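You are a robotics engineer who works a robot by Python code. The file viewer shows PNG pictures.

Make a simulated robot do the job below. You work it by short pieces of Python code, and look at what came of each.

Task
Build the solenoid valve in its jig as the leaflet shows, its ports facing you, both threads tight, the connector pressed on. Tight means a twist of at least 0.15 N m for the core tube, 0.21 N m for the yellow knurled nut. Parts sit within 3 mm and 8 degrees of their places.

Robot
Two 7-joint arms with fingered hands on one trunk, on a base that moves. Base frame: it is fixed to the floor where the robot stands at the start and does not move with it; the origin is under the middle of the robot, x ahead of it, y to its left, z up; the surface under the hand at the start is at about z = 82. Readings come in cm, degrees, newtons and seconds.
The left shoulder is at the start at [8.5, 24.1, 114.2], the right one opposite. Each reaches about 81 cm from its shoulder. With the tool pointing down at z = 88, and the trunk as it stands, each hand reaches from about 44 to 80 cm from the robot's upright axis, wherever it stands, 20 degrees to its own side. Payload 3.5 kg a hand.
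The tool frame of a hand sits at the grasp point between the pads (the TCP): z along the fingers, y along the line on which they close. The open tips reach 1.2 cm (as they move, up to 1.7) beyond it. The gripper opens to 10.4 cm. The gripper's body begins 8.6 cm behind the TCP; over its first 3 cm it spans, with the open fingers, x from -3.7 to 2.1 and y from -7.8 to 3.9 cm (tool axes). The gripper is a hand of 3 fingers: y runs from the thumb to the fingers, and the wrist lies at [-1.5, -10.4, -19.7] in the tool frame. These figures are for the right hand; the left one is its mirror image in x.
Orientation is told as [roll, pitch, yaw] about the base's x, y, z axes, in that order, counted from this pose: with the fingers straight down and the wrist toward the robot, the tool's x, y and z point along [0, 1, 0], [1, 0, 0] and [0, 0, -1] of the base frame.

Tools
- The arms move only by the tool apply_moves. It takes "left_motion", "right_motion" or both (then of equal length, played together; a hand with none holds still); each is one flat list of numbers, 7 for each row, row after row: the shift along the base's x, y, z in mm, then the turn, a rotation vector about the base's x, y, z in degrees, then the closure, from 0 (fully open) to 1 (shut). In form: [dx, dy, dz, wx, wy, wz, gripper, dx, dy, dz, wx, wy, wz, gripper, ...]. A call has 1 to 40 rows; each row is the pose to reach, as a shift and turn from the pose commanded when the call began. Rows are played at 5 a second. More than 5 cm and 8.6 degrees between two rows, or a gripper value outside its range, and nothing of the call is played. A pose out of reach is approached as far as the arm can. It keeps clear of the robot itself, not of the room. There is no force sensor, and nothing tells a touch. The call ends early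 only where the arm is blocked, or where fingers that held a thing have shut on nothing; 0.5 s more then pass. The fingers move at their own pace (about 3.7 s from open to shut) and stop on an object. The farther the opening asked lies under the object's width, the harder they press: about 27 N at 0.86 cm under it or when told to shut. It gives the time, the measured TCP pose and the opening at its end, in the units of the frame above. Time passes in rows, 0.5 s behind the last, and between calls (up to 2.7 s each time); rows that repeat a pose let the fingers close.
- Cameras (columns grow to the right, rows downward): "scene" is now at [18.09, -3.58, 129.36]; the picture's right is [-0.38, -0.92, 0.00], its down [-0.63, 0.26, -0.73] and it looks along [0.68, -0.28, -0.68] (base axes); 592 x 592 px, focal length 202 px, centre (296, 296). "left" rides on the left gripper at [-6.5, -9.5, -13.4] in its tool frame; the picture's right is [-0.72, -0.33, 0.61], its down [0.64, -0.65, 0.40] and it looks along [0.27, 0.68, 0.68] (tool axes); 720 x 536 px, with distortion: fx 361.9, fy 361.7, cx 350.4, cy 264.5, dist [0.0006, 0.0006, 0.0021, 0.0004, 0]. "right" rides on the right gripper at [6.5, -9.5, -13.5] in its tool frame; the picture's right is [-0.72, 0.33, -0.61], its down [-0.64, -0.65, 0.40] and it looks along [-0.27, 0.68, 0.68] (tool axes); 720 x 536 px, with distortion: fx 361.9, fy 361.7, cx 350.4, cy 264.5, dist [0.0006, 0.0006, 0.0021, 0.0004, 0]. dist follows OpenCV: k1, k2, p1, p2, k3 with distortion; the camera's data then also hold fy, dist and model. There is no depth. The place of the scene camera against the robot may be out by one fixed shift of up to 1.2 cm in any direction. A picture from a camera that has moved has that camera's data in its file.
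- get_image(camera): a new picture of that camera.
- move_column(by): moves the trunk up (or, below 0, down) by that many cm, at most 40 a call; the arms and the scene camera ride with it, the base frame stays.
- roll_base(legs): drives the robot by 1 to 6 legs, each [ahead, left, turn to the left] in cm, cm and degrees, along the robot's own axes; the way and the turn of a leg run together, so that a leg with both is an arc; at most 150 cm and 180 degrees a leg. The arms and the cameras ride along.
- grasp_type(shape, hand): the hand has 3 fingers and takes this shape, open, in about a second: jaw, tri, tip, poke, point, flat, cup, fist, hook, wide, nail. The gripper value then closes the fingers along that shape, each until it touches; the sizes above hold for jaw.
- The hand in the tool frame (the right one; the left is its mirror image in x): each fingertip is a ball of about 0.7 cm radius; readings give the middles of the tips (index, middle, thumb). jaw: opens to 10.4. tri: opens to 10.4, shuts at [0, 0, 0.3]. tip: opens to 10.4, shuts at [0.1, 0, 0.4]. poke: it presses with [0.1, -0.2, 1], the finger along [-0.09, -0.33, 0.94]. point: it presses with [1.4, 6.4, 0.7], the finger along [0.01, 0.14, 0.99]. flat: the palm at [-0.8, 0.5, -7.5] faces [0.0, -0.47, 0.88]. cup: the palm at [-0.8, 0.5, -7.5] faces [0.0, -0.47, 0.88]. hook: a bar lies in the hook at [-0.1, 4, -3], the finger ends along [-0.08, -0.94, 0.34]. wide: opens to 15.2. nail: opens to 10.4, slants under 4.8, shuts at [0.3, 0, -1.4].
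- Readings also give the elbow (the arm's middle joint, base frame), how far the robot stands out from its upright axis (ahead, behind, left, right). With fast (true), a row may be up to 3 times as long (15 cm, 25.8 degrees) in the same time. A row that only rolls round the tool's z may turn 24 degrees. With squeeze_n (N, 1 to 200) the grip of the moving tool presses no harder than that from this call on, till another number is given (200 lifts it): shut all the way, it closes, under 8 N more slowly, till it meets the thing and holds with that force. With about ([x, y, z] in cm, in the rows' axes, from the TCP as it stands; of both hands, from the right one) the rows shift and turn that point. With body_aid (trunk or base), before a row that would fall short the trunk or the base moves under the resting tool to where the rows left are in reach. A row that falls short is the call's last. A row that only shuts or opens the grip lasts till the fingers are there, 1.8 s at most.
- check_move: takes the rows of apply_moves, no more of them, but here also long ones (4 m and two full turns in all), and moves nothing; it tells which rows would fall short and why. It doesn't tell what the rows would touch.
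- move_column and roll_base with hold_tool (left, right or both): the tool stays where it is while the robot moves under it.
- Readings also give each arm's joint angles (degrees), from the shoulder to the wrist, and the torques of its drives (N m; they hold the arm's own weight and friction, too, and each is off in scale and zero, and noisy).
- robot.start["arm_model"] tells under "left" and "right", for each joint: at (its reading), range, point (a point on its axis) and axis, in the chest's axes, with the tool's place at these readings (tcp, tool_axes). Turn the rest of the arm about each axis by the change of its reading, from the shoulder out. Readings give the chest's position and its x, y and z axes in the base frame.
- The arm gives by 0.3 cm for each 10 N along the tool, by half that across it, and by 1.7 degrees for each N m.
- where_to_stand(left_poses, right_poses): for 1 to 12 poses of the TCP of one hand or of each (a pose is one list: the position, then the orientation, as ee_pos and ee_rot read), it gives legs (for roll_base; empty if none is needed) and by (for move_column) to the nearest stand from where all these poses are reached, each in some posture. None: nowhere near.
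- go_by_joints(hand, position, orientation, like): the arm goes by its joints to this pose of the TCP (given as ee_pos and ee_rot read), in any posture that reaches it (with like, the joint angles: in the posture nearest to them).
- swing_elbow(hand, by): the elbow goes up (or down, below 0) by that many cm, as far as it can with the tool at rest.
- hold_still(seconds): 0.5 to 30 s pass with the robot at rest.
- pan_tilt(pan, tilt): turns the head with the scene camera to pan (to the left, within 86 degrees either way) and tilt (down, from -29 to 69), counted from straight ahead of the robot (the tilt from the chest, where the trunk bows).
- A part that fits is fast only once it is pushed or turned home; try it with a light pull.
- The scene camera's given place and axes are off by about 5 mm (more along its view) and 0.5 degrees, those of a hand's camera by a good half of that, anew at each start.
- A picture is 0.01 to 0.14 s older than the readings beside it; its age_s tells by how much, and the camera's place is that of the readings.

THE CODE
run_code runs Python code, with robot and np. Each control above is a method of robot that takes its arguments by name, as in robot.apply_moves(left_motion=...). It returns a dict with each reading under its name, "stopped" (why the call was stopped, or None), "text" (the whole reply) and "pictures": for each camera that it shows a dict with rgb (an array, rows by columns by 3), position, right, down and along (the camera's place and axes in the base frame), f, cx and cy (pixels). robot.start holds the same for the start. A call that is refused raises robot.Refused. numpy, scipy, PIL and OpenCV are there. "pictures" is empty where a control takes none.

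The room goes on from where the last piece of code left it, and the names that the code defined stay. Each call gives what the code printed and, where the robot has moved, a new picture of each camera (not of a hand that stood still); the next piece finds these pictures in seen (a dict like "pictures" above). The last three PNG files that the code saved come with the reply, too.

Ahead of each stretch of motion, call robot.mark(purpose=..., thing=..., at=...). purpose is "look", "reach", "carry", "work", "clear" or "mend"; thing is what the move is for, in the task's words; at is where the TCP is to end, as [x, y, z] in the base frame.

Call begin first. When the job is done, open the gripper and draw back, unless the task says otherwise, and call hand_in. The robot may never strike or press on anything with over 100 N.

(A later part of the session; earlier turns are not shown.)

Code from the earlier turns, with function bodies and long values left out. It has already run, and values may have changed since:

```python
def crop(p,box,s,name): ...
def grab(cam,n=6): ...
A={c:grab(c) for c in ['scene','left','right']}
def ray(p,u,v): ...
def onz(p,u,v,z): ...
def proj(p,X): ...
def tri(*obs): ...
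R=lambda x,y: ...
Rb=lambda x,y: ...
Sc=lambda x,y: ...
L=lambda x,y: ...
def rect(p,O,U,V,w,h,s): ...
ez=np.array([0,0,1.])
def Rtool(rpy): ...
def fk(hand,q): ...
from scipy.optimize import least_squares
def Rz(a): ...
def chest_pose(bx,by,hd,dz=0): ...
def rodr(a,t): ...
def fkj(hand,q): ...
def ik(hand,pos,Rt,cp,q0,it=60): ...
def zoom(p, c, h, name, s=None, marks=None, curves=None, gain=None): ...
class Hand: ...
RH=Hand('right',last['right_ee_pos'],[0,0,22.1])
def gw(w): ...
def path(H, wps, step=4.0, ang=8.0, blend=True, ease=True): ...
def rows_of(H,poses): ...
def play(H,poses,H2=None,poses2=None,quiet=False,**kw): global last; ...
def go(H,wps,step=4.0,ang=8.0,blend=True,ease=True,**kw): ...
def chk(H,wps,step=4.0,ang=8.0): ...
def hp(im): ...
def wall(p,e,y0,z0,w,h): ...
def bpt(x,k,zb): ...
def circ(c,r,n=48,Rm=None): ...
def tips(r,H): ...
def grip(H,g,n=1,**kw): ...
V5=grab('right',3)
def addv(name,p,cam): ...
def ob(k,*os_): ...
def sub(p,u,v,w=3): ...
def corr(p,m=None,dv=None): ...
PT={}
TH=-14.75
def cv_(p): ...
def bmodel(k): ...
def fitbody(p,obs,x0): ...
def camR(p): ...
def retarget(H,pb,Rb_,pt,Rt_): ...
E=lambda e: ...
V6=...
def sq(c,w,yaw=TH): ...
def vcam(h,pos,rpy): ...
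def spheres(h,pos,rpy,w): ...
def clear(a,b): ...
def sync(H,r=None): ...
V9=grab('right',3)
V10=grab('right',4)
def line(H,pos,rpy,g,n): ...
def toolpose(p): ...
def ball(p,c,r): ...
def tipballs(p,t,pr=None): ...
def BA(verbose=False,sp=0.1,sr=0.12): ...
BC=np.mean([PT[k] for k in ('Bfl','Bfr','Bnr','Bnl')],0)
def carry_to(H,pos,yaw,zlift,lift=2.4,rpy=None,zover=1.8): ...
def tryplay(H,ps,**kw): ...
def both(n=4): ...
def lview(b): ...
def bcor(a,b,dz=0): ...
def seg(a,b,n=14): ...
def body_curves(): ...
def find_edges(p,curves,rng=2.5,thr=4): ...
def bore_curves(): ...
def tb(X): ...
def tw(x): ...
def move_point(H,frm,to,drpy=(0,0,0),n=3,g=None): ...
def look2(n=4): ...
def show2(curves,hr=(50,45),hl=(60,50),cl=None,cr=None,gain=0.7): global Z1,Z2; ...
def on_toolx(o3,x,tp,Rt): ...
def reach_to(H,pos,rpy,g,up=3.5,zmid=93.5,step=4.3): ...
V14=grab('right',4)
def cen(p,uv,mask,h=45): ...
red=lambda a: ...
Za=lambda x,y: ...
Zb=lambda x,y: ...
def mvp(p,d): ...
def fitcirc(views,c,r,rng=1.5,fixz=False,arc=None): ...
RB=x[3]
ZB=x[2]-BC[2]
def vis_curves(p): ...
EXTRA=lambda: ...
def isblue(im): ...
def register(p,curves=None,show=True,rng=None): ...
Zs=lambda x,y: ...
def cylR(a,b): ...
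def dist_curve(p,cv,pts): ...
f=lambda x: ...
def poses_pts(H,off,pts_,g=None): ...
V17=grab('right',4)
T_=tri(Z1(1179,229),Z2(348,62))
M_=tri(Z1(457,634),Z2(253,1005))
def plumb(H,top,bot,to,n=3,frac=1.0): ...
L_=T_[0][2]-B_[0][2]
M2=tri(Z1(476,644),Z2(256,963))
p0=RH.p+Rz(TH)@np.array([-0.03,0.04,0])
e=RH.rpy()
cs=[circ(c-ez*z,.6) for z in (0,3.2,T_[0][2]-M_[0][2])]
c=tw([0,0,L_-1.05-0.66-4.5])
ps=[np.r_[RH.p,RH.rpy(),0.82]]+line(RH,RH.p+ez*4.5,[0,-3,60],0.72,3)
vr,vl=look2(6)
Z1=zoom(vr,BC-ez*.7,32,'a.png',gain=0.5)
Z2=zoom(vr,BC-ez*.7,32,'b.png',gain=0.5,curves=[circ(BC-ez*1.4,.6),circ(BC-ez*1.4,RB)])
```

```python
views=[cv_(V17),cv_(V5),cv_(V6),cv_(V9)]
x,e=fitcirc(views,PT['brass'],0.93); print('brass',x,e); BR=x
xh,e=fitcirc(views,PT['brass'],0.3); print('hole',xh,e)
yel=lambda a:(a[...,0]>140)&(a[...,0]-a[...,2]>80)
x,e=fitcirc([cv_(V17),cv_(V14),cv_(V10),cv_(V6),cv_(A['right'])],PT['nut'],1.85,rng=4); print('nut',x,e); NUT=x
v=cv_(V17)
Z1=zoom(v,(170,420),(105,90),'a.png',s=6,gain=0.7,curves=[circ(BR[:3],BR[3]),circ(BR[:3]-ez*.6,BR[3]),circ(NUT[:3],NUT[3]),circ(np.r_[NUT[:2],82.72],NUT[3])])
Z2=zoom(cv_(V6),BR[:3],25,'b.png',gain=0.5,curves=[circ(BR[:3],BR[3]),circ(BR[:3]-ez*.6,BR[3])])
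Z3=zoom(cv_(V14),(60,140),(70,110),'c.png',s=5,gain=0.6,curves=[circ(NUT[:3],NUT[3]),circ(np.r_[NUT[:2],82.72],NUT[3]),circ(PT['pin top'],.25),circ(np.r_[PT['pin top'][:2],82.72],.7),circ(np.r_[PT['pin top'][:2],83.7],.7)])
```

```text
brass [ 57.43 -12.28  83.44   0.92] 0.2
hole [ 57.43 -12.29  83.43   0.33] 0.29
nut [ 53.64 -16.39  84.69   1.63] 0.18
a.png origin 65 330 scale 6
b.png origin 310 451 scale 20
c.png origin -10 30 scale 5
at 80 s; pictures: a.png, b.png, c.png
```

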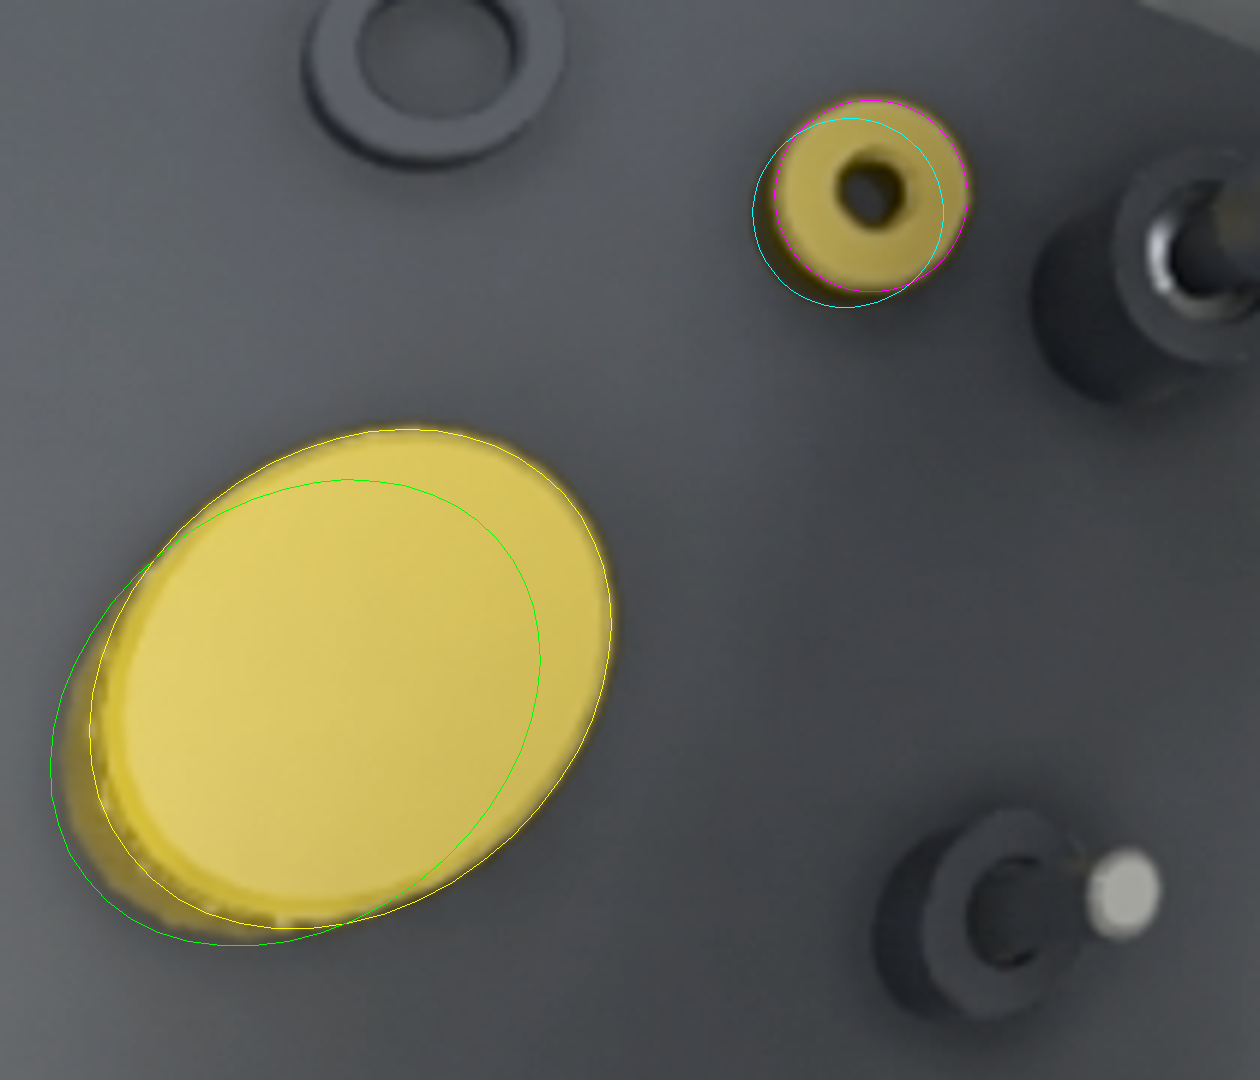

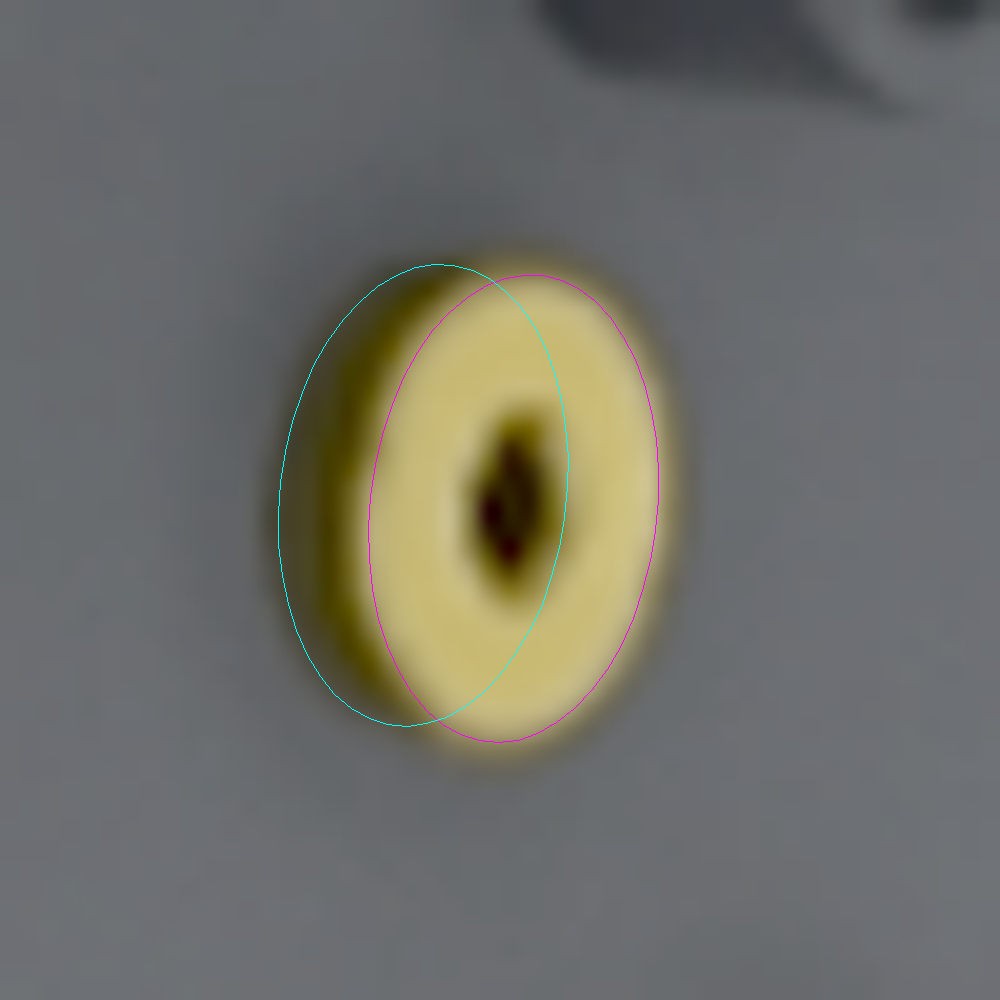

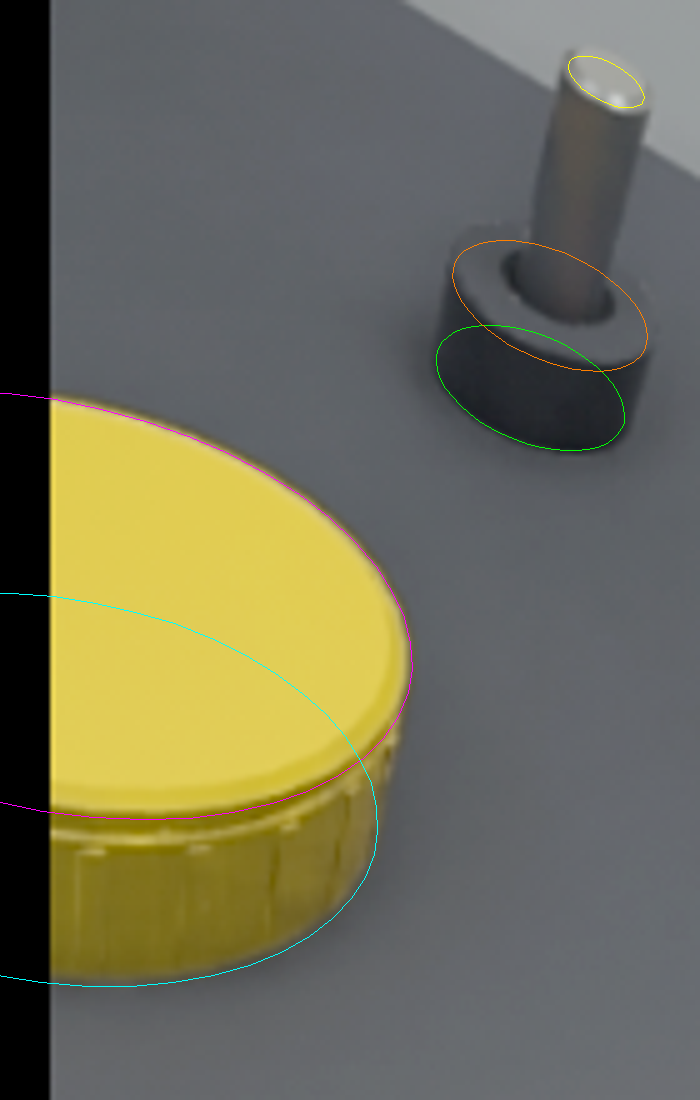

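```python
rp=[0,-0.5,83]; tgt=BR[:3]+ez*0.2-Rtool(rp)@np.array([0.25,-0.08,0])
robot.mark(purpose='reach',thing='brass washer',at=[float(tgt[0]),float(tgt[1]),82.2])
tryplay(RH,path(RH,[((59.5,-7,98),(0,-2,72),None),(tgt+[0.1,0.2,7],rp,None),(tgt,rp,None)],step=3.5))
V19=grab('right',4); addv('V19',V19,'right'); v=cv_(V19); tp,Rt=toolpose(v); print(tp,Rt.T@(BR[:3]-tp))
Z1=zoom(v,(330,340),(80,70),'a.png',s=8,gain=0.7,curves=[circ(BR[:3],.92),circ(BR[:3],.33)])
```

```text
right t 82.4 cmd [ 57.69 -12.23  83.64   0.    -0.5   83.     0.72] 
   meas [57.71, -12.1, 83.77] [0.2, -0.6, 82.9] w 2.95 
   tips [[0.19, 2.2, -1.38], [-0.9, -0.43, -4.66], [0.22, -2.27, -1.48]] 
   q [53.5, 46.5, -117.3, 83.5, 55.6, 0.7, 1.2] tq [8.41, 3.31, 3.4, 0.49, -0.12, 0.52, 0.02] elbow [53.81, -37.55, 126.46]
[ 57.9  -12.16  83.75] [ 0.45 -0.18  0.3 ]
a.png origin 250 270 scale 8
at 82 s; pictures: scene, right, a.png
```

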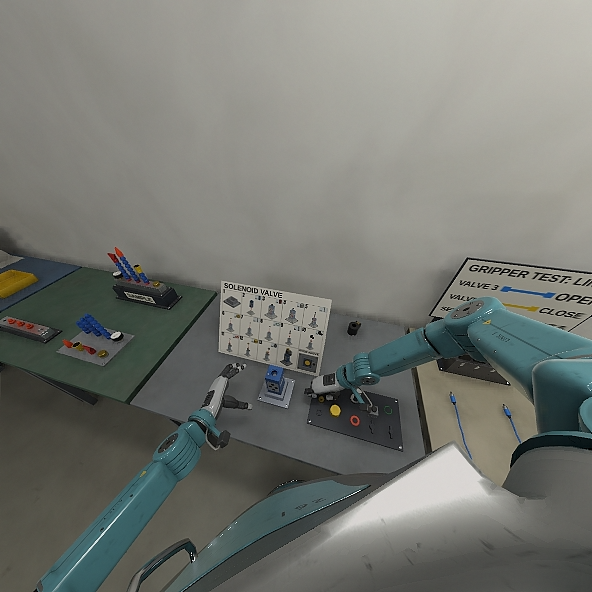

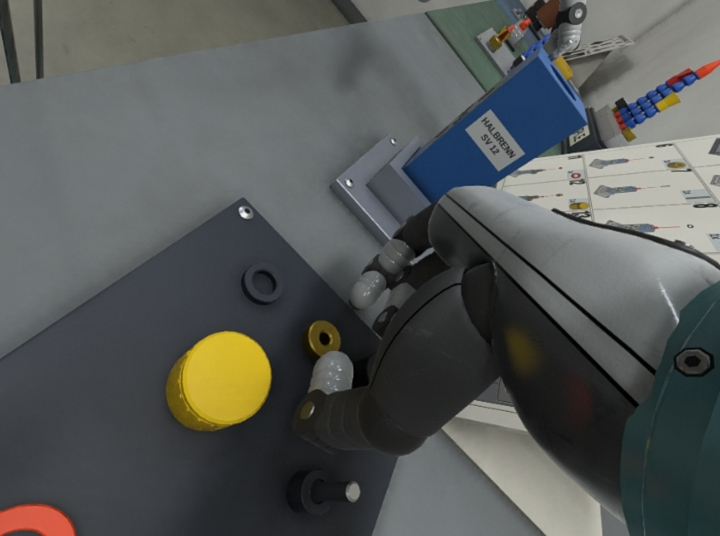

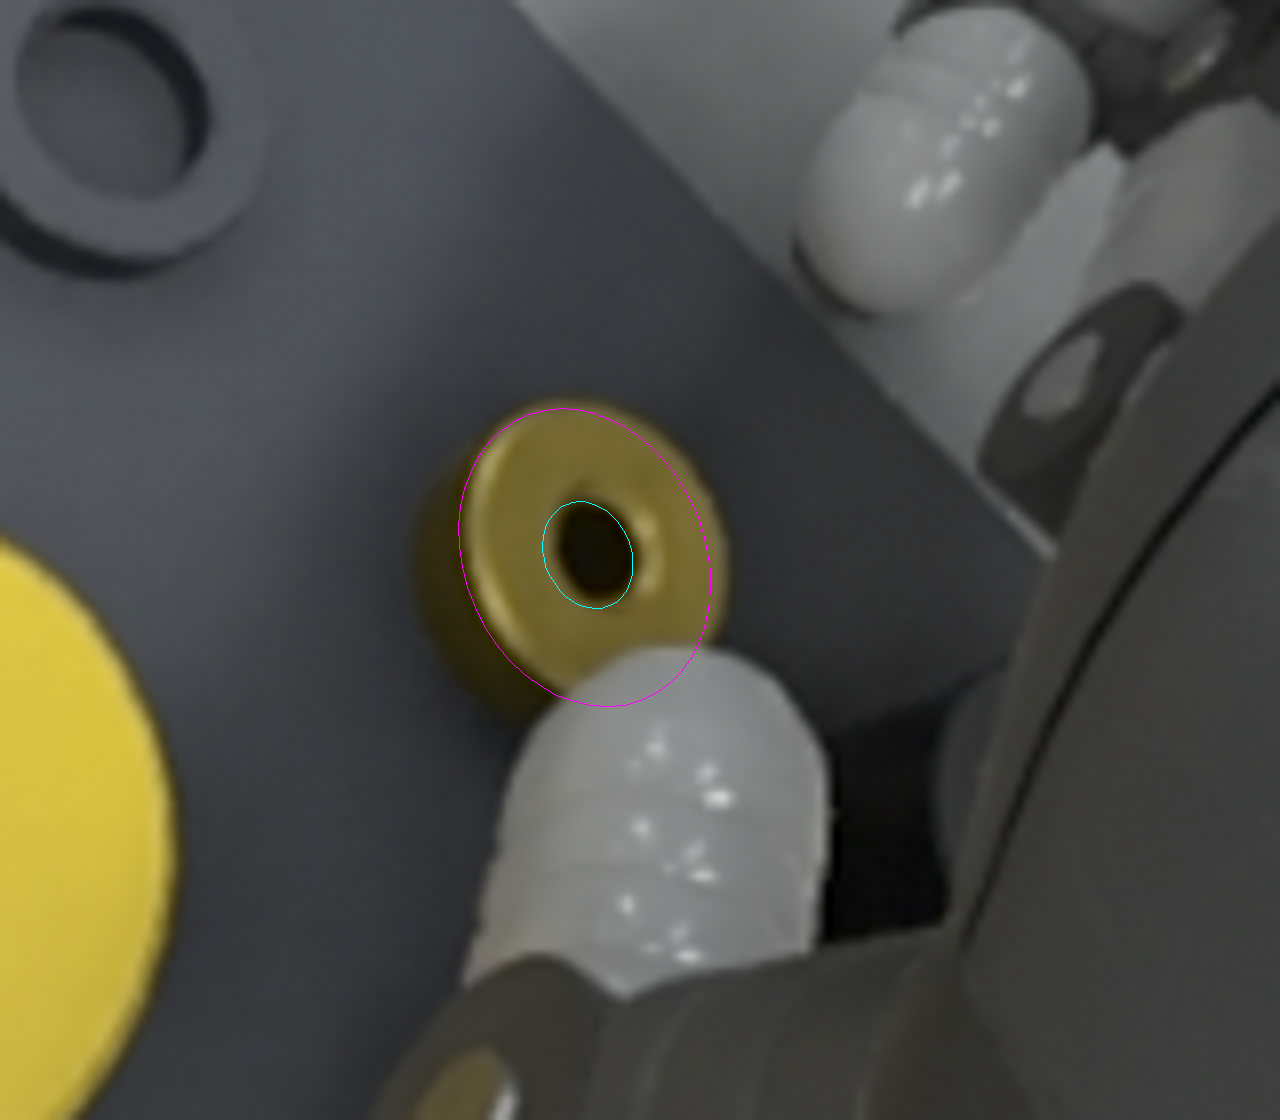

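```python
def pnp(p,obs,sp=0.07,sr=0.1):
    X=np.array([PT[k] if isinstance(k,str) else k for k,_ in obs]); U=np.array([u for _,u in obs])
    f=lambda d:np.r_[((proj(mvp(p,d),X)-U)/0.5).ravel(),d/np.array([sp]*3+[sr]*3)]
    s=least_squares(f,np.zeros(6),loss='soft_l1'); print('pnp',s.x,(s.fun[:-6]*.5).round(1)); return mvp(p,s.x)
v=pnp(cv_(V19),[('brass',Z1(597,549)[1:]),('pin top',(352.7,491)),('screw near left',(245.7,212.3)),('jig nr screw',(349.3,182.7)),('jig nl screw',(393.3,140.7))])
tp,Rt=toolpose(v); print(tp,Rt.T@(BR[:3]-tp))
want=np.array([0.22,-0.08,-1.24])
newp=BR[:3]-Rtool(rp)@want-0.7*(tp-RH.p)
play(RH,line(RH,newp,rp,None,3))
V20=grab('right',4); V20['cam']='right'; v=cv_(V20); tp,Rt=toolpose(v); c=tp+Rt@want; print(tp)
Z1=zoom(v,(350,335),(60,60),'a.png',s=9,gain=0.6,curves=[circ(c,.92),circ(c,.33),circ(c-ez*.6,.92)])
```

```text
pnp [-0.06 -0.07  0.01  0.    0.02 -0.04] [ 0.5 -0.3 -0.2  0.2 -0.3 -0.2 -0.2  0.3  0.4  0. ]
[ 57.84 -12.24  83.75] [ 0.4  -0.1   0.31]
right t 83.5 cmd [ 57.55 -12.21  82.13   0.    -0.5   83.     0.72] 
   meas [57.76, -12.17, 82.09] [0.2, -0.5, 82.8] w 2.95 
   tips [[0.19, 2.2, -1.38], [-0.9, -0.43, -4.66], [0.22, -2.27, -1.48]] 
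   q [52.0, 44.0, -118.2, 79.4, 55.6, 3.0, 1.7] tq [8.58, 2.63, 2.76, -0.07, -0.02, 0.7, 0.07] elbow [53.29, -37.04, 125.56]
[ 57.58 -12.21  82.09]
a.png origin 290 275 scale 9
at 83 s; pictures: scene, right, a.png
```

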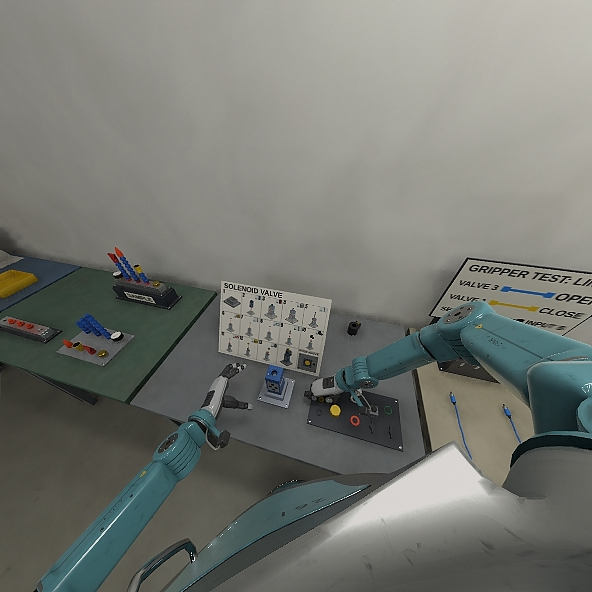

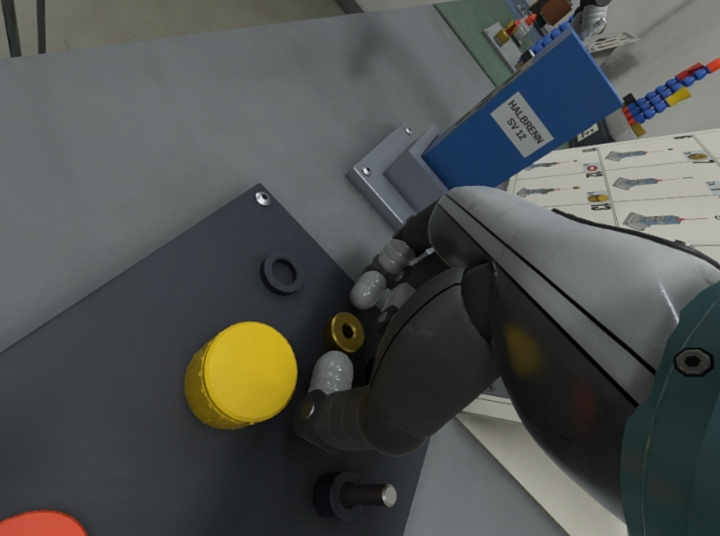

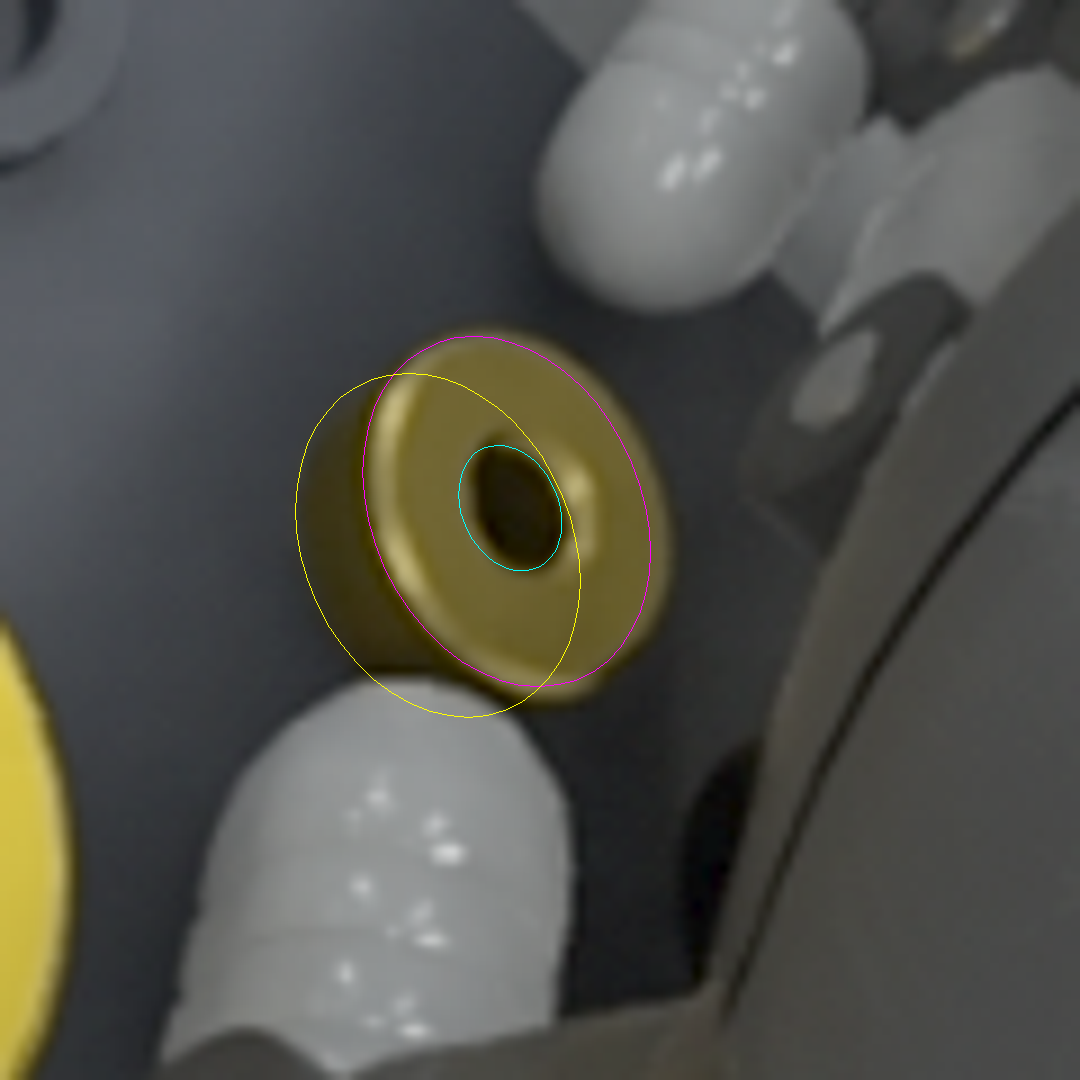

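```python
grip(RH,1.0,2,squeeze_n=4)
V21=grab('right',3); V21['cam']='right'; v=cv_(V21); tp,Rt=toolpose(v); c=tp+Rt@want
Z1=zoom(v,(350,335),(60,60),'a.png',s=9,gain=0.6,curves=[circ(c,.92),circ(c,.33),circ(c-ez*.6,.92)])
```

```text
right t 85.2 cmd [ 57.55 -12.21  82.13   0.    -0.5   83.     1.  ] 
   meas [57.76, -12.16, 82.12] [0.2, -0.5, 82.9] w 1.33 
   tips [[0.24, 1.34, -1.27], [-0.83, -0.42, -5.35], [0.3, -1.6, -1.47]] 
   q [52.0, 44.0, -118.1, 79.5, 55.6, 2.9, 1.7] tq [8.86, 3.11, 2.82, 0.12, -0.03, 0.59, 0.05] elbow [53.29, -37.04, 125.56]
a.png origin 290 275 scale 9
at 85 s; pictures: scene, right, a.png
```

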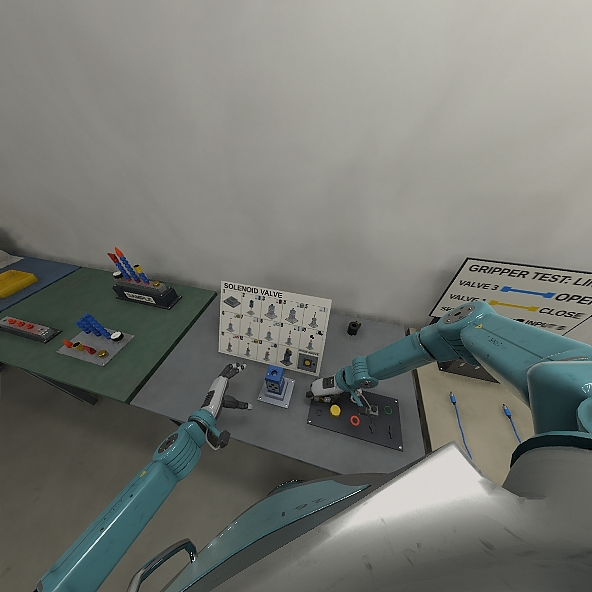

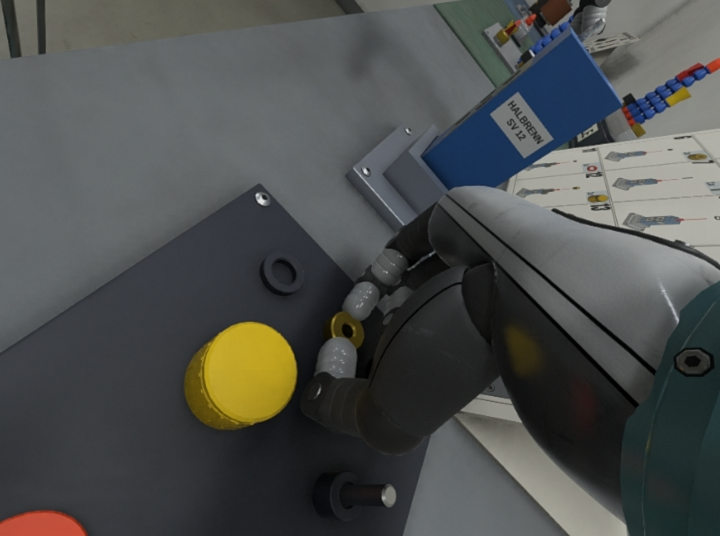

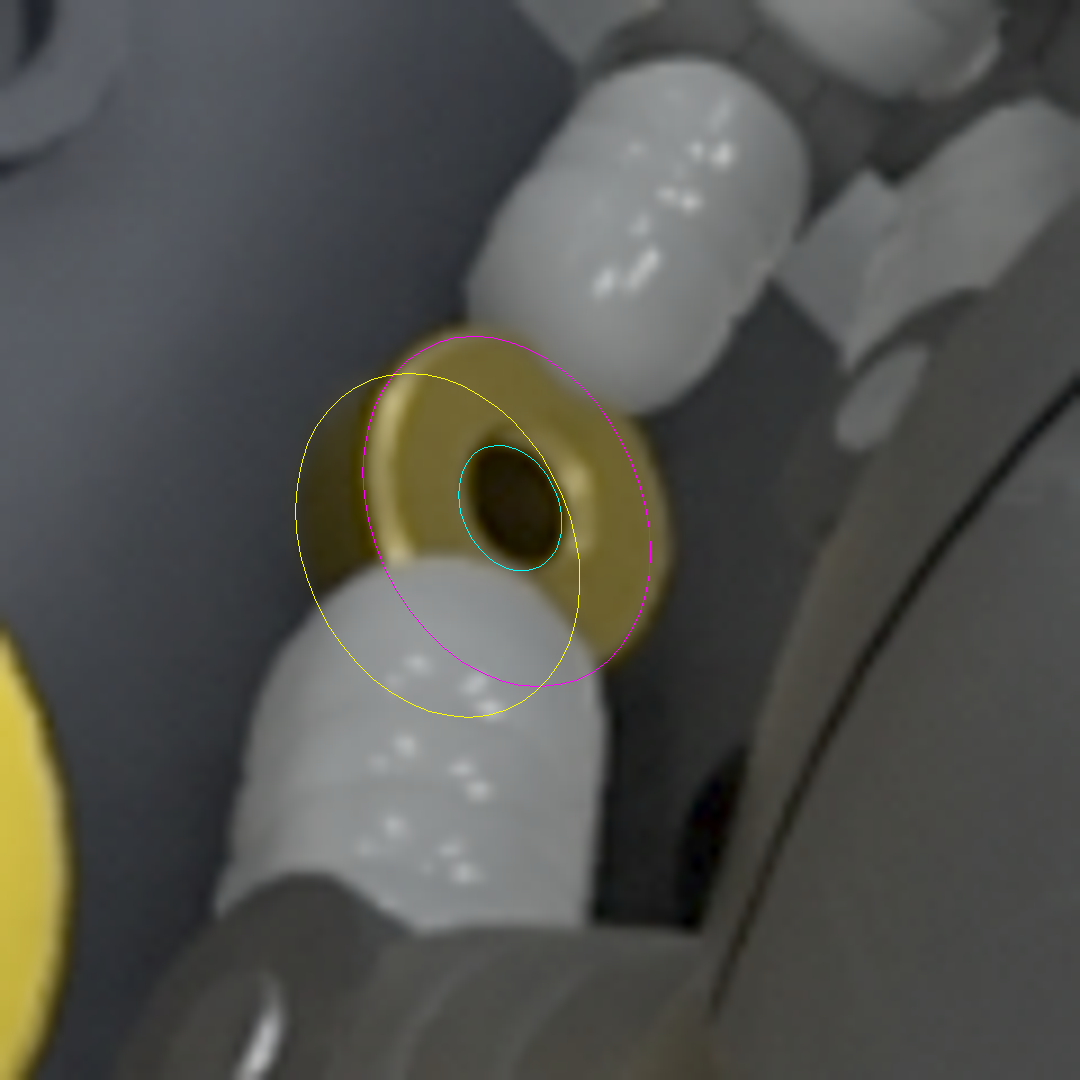

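```python
robot.mark(purpose='carry',thing='brass washer',at=[61.15,3.25,94.9])
play(RH,line(RH,RH.p+ez*2.4,None,None,3))
V22=grab('right',3); V22['cam']='right'; v=cv_(V22); tp,Rt=toolpose(v); c=tp+Rt@want
Z3=zoom(v,(350,335),(60,60),'c.png',s=9,gain=0.6,curves=[circ(c,.92),circ(c,.33),circ(c-ez*.6,.92)])
def ymask(p):
    a=p['rgb'][300:365,320:375].astype(float); return (a[...,0]>1.8*a[...,2]+8)
m1,m2=ymask(V21),ymask(V22); iou=(m1&m2).sum()/(m1|m2).sum(); print('overlap',iou)
if iou>0.8:
    rp=[0,-0.5,60]; tgt=np.array([61.15,3.25,95.5])
    tryplay(RH,path(RH,[((57.8,-11.5,93),(0,-.5,77),None),((59,-6,97.8),(0,-.5,68),None),(tgt+ez*2.2,rp,None),(tgt,rp,None)],step=3.0))
    vr,vl=look2(); tp,Rt=toolpose(vr); c=tp+Rt@want; print(tb(c))
    show2([circ(c,.92),circ(c,.33),circ(c-ez*.6,.92),circ(BC+ez*ZB,RB)])
```

```text
right t 86.3 cmd [ 57.55 -12.21  84.53   0.    -0.5   83.     1.  ] 
   meas [57.58, -12.18, 84.6] [0.1, -0.5, 82.9] w 1.3 
   tips [[0.24, 1.34, -1.27], [-0.72, -0.39, -5.48], [0.3, -1.6, -1.47]] 
   q [52.8, 48.2, -114.9, 86.0, 54.6, -1.5, 0.8] tq [9.07, 3.57, 3.38, 0.89, -0.07, 0.62, 0.05] elbow [53.62, -38.91, 126.92]
c.png origin 290 275 scale 9
overlap 0.8497175141242937
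right t 88.8 cmd [61.15  3.25 95.5   0.   -0.5  60.    1.  ] 
   meas [61.15, 3.3, 95.64] [0.0, -0.4, 60.1] w 1.29 
   tips [[0.24, 1.34, -1.27], [-0.72, -0.39, -5.48], [0.3, -1.6, -1.47]] 
   q [43.7, 35.9, -78.8, 98.8, 28.7, -45.9, 35.4] tq [9.88, 1.82, 4.81, 2.25, -0.34, 0.65, 0.02] elbow [53.01, -33.3, 122.54]
reg right 58 [ 0.03  0.04 -0.05  0.02 -0.01 -0.04] med px 0.2
reg left 60 [ 0.02 -0.01  0.05 -0.01  0.01 -0.  ] med px 0.27
[-0.05  0.06  1.41]
a.png origin 297 286 scale 11
b.png origin 461 187 scale 10
at 89 s; pictures: scene, right, c.png, a.png, b.png
```

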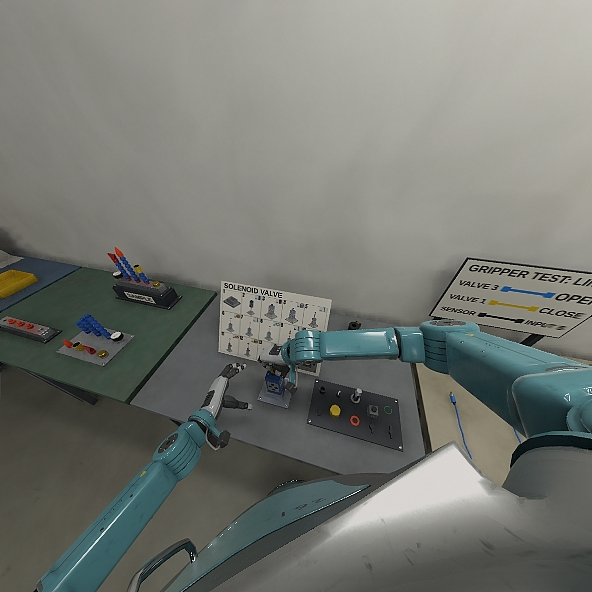

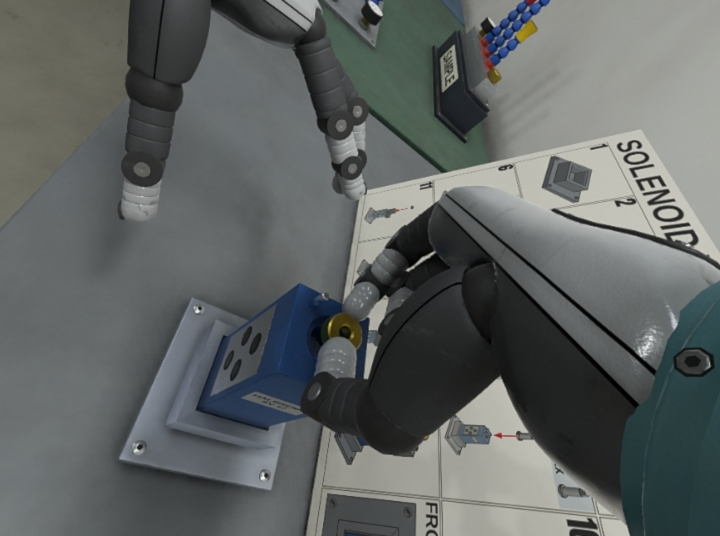

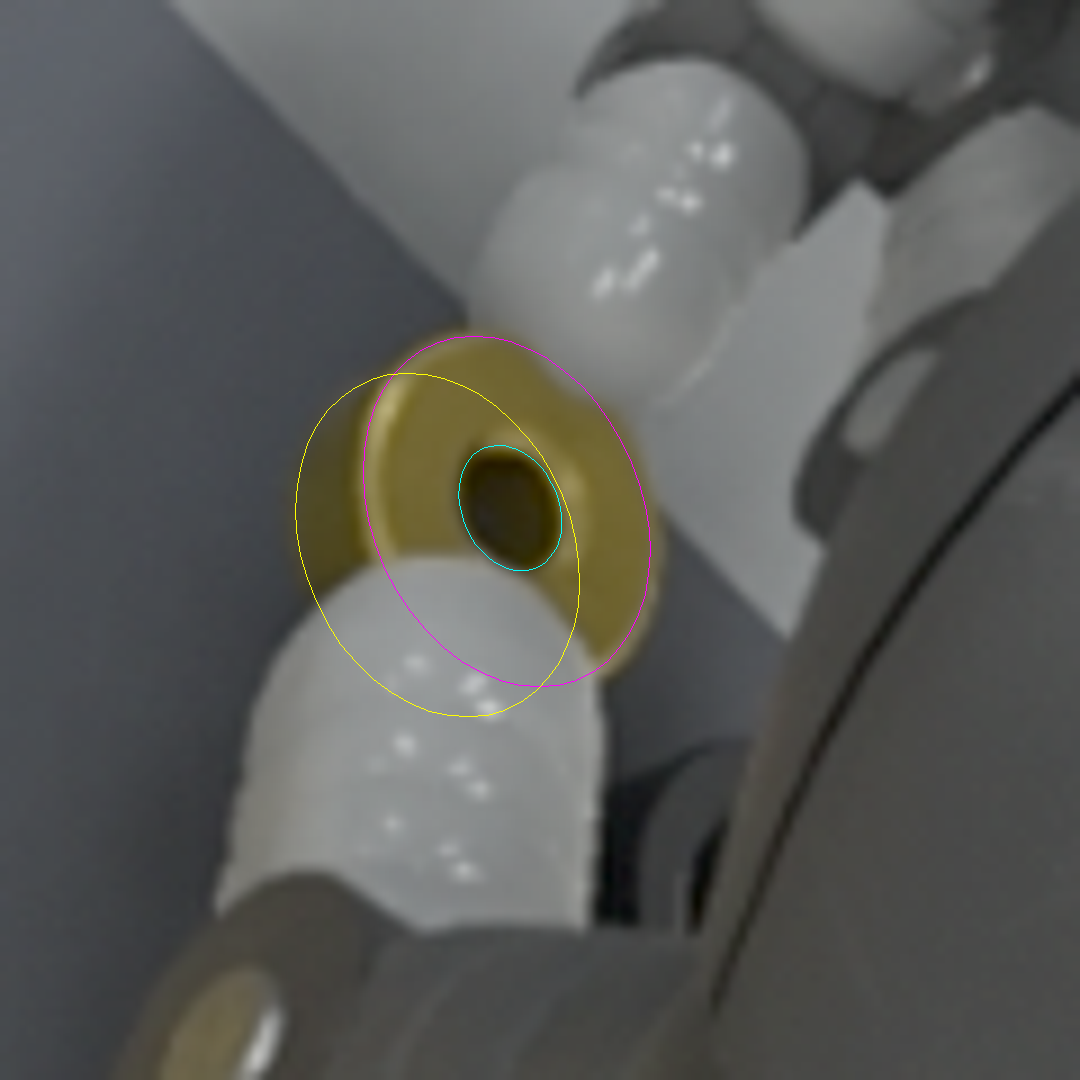

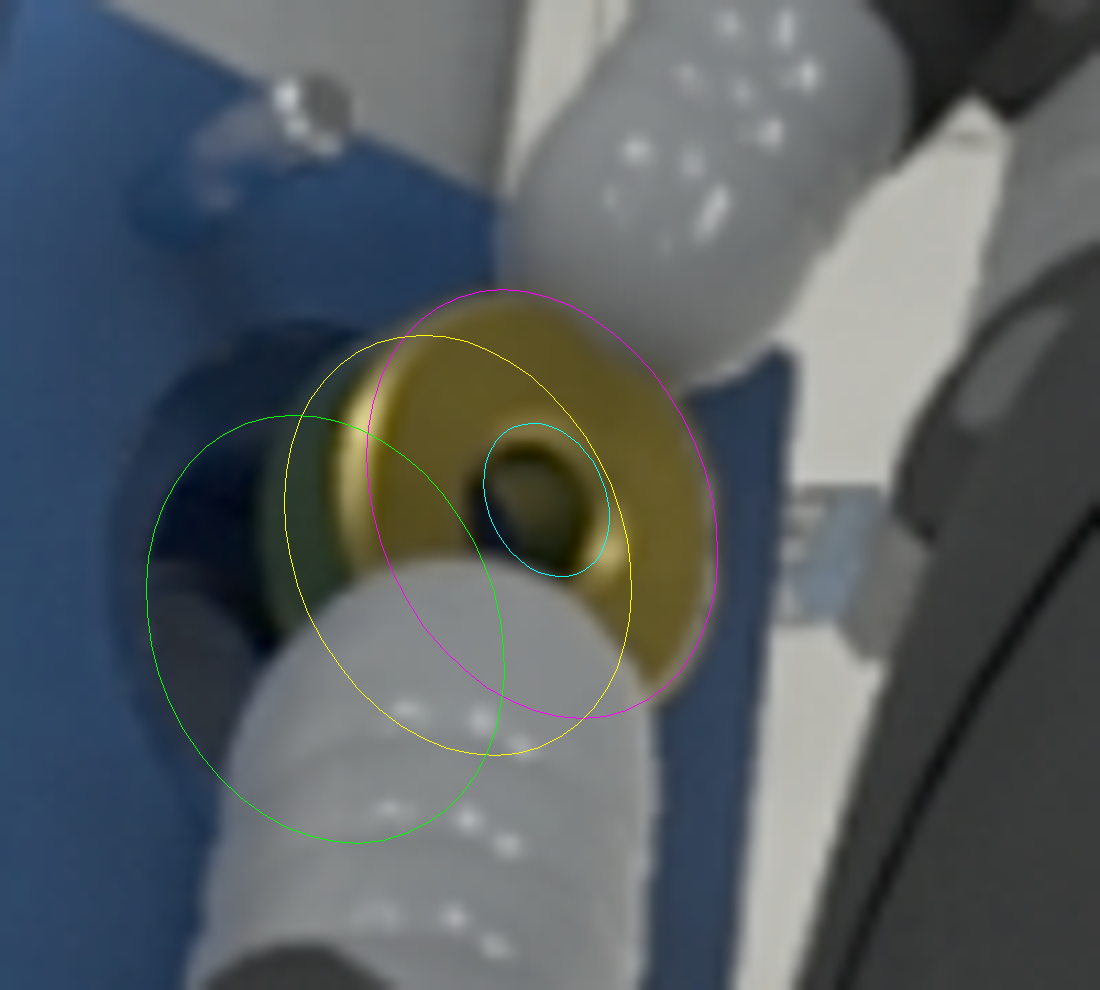

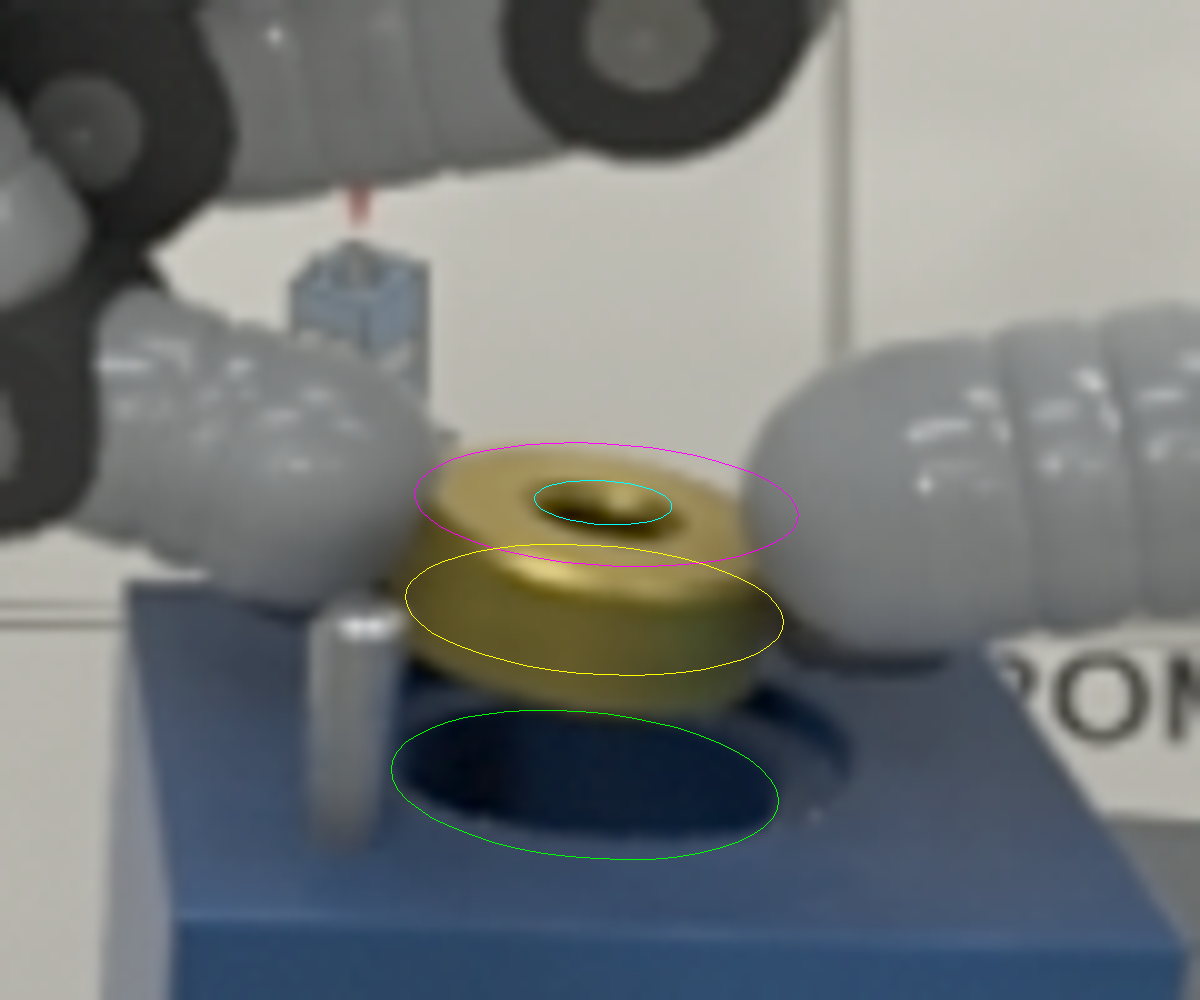

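```python
def fitpart(obs,x0,prior=None):
    # obs: list of (view, zoomfn, r, dz, pts)
    data=[(p,r,dz,[np.array(Z(*q)[1:]) for q in pts_]) for p,Z,r,dz,pts_ in obs]
    def f(x):
        Rc=cylR(*x[3:5]); res=[dist_curve(p,circ(tw(x[:3])+Rc[:,2]*dz,r,300,Rc),q) for p,r,dz,q in data]
        return np.r_[np.concatenate(res),x[3:5]*(prior or 0.001)]
    x=np.array(x0,float); h=np.array([.01,.01,.01,.3,.3])
    for it in range(12):
        r0=f(x); J=np.stack([(f(x+np.eye(5)[i]*h[i])-f(x-np.eye(5)[i]*h[i]))/(2*h[i]) for i in range(5)],1); x=x-np.linalg.lstsq(J,r0,rcond=None)[0]
    print('part',x,'rms',np.sqrt(np.mean(f(x)**2)).round(2)); return x
xw=fitpart([(vr,Z1,.93,0,[(337,470),(360,385),(420,322),(500,298),(570,310),(700,440),(718,540),(706,630),(665,695),(350,560)]),
 (vr,Z1,.92,-.6,[(256,520),(270,440),(275,625),(310,380)]),
 (vl,Z2,.93,0,[(470,450),(560,448),(660,464),(730,492),(470,555),(560,592),(660,605),(730,595)]),
 (vl,Z2,.92,-.6,[(440,672),(520,705),(620,722),(700,718),(755,690)])],[-0.05,0.06,1.3,-5,-5])
Rc=cylR(*xw[3:5]); c=tw(xw[:3])
vr,vl=look2(2)
show2([circ(c,.93,48,Rc),circ(c,.35,48,Rc),circ(c-Rc[:,2]*.6,.92,48,Rc)])
```

```text
part [-0.05  0.05  1.27 -5.54 -5.93] rms 0.73
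reg right 56 [ 0.06  0.07 -0.08  0.02  0.   -0.04] med px 0.16
reg left 55 [ 0.02 -0.    0.06 -0.01  0.01  0.  ] med px 0.18
a.png origin 295 287 scale 11
b.png origin 461 189 scale 10
at 89 s; pictures: a.png, b.png
```

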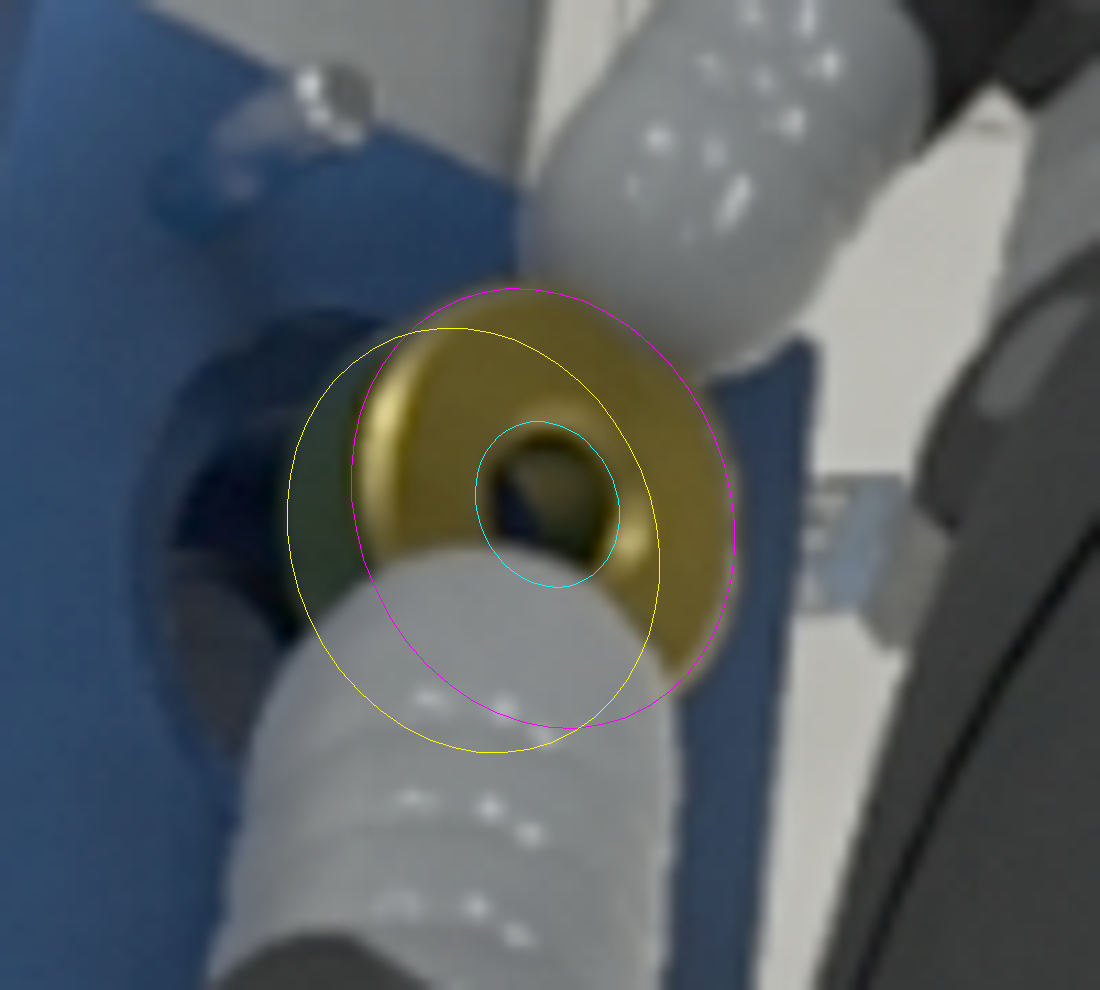

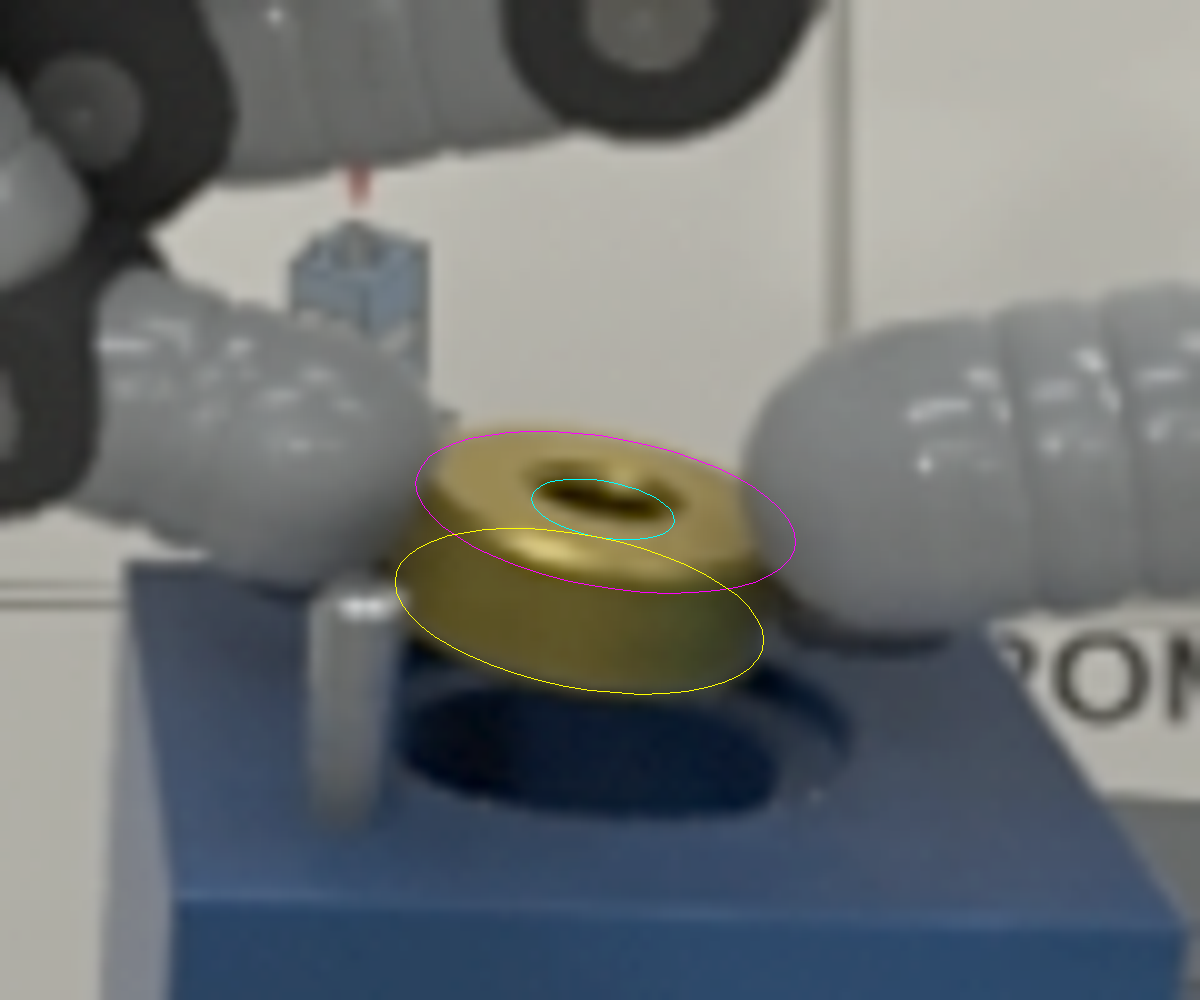

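```python
play(RH,plumb(RH,tw([-0.04,0.05,1.30]),tw([0.02,0.11,0.67]),tw([0.0,0.01,0.1]),n=3,frac=0.85))
vr,vl=look2()
show2([circ(tw([0,0,.72]),.93),circ(tw([0,0,.75]),.35),circ(tw([0,0,.1]),.92),circ(BC+ez*ZB,RB)])
```

```text
right t 89.6 cmd [61.04  3.12 94.92  3.23  5.14 60.13  1.  ] 
   meas [61.01, 3.09, 95.17] [3.2, 4.9, 60.2] w 1.3 
   tips [[0.24, 1.34, -1.27], [-0.72, -0.39, -5.48], [0.3, -1.6, -1.47]] 
   q [47.5, 34.5, -81.3, 94.8, 39.0, -46.8, 31.7] tq [10.13, 1.12, 3.91, 1.63, 0.05, 0.18, -0.06] elbow [54.14, -32.3, 123.65]
reg right 52 [ 0.01  0.02 -0.11 -0.01  0.02 -0.03] med px 0.16
reg left 56 [ 0.    0.03  0.06 -0.02 -0.01  0.02] med px 0.19
a.png origin 295 286 scale 11
b.png origin 461 198 scale 10
at 90 s; pictures: scene, right, a.png, b.png
```

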